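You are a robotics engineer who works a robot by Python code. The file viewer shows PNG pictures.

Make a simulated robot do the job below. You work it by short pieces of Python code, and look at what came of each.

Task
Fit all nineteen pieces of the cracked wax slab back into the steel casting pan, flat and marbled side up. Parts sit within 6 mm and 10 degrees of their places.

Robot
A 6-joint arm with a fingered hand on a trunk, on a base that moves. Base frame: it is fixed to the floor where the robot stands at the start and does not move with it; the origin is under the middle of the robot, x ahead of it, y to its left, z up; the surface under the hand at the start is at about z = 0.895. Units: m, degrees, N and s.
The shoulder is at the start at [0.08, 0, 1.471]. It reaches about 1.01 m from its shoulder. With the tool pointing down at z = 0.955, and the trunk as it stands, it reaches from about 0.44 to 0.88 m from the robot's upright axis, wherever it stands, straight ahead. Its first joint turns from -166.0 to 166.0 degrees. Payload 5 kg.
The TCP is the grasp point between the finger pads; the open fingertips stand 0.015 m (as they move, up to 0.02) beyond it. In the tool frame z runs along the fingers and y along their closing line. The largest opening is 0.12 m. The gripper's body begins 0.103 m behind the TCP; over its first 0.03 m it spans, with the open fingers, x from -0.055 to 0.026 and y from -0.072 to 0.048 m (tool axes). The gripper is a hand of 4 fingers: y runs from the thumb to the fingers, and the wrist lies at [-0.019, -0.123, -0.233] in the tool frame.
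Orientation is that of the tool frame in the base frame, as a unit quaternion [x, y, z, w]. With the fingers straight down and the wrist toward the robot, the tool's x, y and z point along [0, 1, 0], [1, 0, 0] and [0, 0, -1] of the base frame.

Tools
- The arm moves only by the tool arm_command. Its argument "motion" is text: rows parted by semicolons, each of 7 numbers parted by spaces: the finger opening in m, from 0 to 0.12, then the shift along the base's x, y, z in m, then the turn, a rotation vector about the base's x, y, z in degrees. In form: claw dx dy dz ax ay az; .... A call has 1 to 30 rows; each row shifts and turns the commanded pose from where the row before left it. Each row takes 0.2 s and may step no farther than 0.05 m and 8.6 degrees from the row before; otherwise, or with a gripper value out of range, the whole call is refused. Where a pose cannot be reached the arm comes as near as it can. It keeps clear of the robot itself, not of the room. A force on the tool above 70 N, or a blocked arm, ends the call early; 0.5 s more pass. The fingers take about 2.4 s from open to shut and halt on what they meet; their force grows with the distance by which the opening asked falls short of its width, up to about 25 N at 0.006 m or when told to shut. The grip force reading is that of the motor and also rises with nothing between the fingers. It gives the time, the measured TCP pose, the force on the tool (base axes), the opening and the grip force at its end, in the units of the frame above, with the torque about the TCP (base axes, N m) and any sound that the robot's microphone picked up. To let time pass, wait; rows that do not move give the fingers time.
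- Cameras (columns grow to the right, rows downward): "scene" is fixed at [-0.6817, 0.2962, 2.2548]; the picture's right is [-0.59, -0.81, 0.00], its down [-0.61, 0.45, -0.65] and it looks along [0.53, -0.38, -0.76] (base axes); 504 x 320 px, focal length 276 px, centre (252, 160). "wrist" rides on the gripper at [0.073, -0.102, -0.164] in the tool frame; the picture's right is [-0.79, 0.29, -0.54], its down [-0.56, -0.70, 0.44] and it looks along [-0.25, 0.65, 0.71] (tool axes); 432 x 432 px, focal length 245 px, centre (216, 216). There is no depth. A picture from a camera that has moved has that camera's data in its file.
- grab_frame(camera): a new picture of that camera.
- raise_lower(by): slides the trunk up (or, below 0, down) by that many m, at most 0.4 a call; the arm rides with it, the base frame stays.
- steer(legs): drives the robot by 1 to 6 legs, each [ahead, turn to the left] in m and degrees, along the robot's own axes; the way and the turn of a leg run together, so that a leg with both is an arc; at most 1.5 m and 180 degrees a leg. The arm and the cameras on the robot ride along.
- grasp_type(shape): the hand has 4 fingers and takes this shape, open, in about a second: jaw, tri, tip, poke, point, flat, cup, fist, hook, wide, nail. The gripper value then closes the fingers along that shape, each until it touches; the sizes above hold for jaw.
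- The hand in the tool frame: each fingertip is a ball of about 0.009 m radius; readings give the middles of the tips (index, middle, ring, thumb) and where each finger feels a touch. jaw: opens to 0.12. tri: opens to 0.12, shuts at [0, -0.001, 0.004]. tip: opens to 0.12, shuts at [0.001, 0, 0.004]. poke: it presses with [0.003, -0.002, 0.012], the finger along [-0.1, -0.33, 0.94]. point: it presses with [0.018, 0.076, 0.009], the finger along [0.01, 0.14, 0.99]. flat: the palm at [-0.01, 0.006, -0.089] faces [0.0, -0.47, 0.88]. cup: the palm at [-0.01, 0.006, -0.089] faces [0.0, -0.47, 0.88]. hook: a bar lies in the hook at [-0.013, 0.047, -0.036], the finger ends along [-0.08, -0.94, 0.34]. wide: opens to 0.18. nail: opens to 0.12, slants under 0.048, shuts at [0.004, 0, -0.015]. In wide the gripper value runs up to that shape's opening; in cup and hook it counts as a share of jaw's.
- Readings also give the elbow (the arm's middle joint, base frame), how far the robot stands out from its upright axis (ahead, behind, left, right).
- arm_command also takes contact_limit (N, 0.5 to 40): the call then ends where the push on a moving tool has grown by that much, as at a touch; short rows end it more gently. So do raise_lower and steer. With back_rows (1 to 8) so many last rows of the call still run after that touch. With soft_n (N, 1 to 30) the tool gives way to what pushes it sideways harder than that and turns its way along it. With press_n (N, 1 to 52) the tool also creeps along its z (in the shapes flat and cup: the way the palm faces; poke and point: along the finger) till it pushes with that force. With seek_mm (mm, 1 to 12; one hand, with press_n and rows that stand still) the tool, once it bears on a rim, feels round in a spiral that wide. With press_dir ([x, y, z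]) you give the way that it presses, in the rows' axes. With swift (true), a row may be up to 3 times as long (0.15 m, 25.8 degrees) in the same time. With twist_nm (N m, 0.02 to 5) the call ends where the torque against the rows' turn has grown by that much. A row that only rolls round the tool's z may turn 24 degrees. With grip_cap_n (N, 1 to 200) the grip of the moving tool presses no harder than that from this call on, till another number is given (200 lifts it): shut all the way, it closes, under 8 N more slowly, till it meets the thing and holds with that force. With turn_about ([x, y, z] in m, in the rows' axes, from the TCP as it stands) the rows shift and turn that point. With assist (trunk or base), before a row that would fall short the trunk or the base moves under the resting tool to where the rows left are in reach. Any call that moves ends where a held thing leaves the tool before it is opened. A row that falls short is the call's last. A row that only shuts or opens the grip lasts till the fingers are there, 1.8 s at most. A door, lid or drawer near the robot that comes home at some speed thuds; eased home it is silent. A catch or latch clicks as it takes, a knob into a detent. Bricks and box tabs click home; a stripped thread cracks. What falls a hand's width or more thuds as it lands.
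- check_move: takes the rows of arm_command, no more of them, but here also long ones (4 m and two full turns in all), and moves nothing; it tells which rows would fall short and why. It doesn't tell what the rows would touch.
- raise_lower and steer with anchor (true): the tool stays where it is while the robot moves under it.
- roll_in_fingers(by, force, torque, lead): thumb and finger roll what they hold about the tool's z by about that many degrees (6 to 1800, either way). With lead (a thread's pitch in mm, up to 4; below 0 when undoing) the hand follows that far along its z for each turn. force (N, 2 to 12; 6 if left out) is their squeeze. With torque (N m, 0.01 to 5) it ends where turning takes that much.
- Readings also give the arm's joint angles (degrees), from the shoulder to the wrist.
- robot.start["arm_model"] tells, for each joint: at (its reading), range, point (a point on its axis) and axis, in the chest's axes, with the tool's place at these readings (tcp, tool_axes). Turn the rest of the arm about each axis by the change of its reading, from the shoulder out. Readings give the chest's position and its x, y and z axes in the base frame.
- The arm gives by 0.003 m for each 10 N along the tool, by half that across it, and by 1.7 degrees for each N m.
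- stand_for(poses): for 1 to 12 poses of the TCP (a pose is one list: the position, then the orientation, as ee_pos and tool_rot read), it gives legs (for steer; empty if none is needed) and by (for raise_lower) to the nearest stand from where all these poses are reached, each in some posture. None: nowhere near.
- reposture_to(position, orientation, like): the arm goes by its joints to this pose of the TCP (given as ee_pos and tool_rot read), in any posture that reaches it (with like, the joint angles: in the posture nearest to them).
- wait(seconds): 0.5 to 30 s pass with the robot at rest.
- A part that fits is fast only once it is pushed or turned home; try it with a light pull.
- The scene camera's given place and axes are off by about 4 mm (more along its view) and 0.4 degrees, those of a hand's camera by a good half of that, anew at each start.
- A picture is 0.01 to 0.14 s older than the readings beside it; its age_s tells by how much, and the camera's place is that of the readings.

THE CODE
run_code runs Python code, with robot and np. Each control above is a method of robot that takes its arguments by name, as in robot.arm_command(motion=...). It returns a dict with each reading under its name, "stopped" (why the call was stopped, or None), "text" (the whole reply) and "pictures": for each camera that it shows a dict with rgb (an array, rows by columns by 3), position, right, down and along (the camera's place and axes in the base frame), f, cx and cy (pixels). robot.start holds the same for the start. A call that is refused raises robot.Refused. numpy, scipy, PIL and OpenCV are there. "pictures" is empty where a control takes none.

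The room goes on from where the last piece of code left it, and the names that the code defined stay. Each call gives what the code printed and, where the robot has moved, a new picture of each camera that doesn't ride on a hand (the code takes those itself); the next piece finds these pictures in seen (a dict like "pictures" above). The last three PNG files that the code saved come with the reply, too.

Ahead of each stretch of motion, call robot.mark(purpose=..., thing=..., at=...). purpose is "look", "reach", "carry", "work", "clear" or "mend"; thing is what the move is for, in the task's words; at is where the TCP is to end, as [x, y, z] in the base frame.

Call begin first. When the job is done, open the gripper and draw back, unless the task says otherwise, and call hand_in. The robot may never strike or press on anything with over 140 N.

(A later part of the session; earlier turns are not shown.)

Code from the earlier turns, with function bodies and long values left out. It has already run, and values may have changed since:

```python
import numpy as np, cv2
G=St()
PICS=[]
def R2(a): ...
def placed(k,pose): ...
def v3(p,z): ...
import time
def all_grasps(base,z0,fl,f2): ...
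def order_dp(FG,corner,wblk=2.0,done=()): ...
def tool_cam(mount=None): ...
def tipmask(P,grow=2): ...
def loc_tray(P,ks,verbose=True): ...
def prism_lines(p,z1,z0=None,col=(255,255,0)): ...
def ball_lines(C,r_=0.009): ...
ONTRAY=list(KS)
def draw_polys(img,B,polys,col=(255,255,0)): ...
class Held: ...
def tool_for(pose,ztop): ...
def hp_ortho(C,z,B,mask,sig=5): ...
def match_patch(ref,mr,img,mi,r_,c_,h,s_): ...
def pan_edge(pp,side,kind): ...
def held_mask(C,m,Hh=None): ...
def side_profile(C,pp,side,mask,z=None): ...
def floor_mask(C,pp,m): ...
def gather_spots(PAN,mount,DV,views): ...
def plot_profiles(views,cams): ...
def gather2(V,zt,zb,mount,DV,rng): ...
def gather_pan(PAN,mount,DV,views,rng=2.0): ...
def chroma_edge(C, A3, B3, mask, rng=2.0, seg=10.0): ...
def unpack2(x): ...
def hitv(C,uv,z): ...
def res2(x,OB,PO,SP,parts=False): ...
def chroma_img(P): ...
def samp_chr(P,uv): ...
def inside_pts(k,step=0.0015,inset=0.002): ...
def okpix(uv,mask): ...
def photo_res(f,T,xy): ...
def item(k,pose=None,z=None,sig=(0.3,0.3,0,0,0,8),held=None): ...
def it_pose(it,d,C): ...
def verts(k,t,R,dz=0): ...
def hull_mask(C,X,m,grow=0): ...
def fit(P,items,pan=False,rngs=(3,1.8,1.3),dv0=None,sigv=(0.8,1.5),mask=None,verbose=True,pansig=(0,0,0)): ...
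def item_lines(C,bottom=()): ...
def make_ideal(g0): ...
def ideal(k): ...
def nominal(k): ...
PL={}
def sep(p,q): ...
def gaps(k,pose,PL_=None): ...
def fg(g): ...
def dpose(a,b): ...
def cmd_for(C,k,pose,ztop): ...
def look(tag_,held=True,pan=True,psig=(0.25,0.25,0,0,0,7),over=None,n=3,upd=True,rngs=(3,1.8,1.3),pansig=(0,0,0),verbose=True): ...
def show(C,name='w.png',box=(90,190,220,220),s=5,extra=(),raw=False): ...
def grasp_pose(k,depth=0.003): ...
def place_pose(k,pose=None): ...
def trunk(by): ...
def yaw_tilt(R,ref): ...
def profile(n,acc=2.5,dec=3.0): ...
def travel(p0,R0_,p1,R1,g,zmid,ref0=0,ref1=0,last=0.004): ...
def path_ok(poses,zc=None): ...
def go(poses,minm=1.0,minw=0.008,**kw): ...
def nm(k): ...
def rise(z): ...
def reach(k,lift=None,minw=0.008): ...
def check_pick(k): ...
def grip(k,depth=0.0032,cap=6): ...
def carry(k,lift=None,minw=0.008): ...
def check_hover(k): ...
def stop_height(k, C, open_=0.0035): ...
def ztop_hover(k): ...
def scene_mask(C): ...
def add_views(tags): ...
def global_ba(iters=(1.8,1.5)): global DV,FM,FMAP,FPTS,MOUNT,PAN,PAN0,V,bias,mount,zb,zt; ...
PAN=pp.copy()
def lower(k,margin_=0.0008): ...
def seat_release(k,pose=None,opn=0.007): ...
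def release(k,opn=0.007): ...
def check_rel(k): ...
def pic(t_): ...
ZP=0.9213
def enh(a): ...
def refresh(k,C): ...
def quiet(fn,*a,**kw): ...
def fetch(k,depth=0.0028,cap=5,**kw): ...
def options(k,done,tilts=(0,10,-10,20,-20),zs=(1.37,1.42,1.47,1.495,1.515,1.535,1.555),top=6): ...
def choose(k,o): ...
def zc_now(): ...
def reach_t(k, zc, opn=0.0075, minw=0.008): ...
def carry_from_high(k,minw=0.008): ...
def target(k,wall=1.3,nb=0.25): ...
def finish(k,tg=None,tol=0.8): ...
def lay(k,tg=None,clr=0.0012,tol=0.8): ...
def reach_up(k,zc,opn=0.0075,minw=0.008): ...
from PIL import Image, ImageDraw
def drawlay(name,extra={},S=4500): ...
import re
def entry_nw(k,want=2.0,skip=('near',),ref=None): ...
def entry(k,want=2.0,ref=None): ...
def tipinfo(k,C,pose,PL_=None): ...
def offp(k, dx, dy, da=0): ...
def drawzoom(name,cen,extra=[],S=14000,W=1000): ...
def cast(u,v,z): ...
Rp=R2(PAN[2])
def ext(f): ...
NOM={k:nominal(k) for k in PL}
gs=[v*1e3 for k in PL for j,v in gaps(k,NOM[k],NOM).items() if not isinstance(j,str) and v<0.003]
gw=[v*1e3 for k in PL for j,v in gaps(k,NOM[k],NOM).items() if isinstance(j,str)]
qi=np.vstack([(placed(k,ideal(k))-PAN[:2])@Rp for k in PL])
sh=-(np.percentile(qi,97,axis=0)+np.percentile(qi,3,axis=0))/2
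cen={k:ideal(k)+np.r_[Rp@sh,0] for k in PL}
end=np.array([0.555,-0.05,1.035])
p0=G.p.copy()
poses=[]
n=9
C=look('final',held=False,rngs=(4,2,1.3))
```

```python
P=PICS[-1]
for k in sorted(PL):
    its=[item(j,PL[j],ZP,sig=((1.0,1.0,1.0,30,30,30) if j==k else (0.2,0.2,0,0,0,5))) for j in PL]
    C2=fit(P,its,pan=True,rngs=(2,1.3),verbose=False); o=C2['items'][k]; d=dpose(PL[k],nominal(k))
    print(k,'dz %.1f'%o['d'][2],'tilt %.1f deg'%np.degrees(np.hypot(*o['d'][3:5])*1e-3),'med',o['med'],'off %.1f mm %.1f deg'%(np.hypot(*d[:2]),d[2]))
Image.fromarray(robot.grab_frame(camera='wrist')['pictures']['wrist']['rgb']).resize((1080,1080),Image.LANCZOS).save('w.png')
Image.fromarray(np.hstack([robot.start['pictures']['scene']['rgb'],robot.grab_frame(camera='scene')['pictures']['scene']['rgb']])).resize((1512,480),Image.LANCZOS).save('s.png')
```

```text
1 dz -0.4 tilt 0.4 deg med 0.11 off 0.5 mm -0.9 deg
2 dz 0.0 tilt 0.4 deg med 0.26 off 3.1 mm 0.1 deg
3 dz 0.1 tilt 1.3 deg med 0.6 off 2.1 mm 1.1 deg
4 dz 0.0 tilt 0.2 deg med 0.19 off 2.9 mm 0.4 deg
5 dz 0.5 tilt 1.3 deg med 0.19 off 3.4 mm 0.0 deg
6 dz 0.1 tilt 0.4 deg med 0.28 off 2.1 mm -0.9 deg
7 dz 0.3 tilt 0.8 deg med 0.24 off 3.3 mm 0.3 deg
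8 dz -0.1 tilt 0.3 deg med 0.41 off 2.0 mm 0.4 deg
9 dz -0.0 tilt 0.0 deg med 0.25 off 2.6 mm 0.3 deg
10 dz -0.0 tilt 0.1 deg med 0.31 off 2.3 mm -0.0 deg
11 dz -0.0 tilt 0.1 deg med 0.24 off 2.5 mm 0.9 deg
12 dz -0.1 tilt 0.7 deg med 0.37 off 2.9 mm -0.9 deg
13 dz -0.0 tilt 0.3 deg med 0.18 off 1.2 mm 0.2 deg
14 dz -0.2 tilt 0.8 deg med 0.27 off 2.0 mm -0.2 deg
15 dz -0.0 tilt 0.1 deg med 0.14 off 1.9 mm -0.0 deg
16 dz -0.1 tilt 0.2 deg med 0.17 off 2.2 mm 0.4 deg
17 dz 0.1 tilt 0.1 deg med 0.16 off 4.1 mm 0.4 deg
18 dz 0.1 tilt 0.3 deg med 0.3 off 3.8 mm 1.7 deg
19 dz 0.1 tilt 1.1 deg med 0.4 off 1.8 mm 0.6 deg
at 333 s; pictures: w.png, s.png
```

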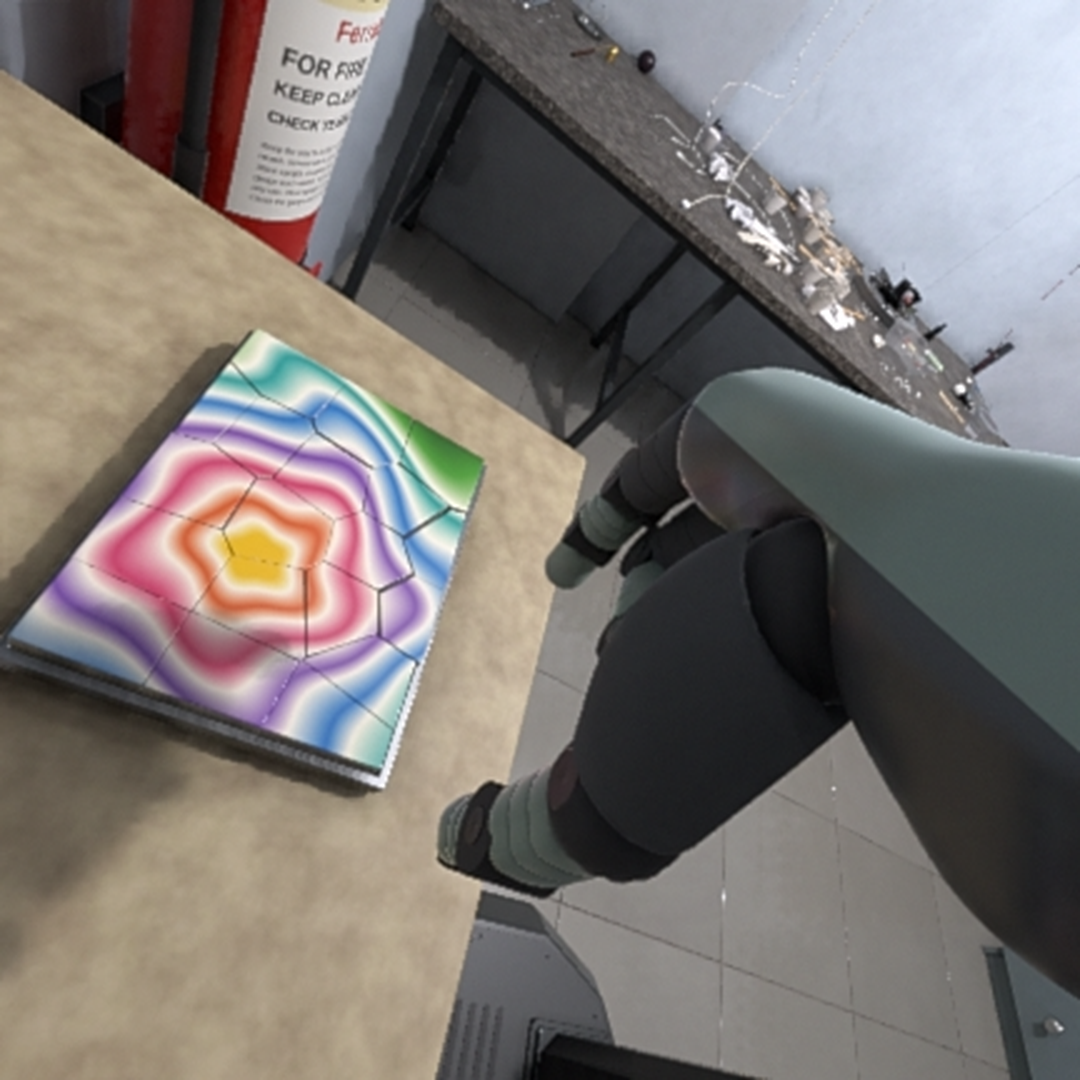

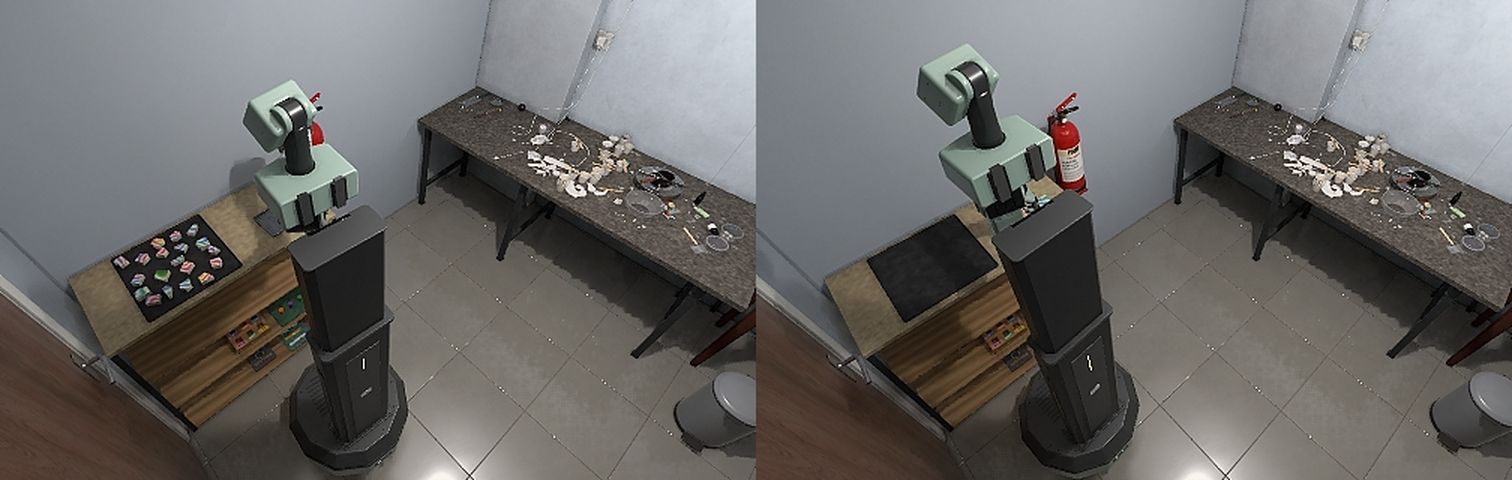

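Request:
hand_in()

```text
Handed in.
```

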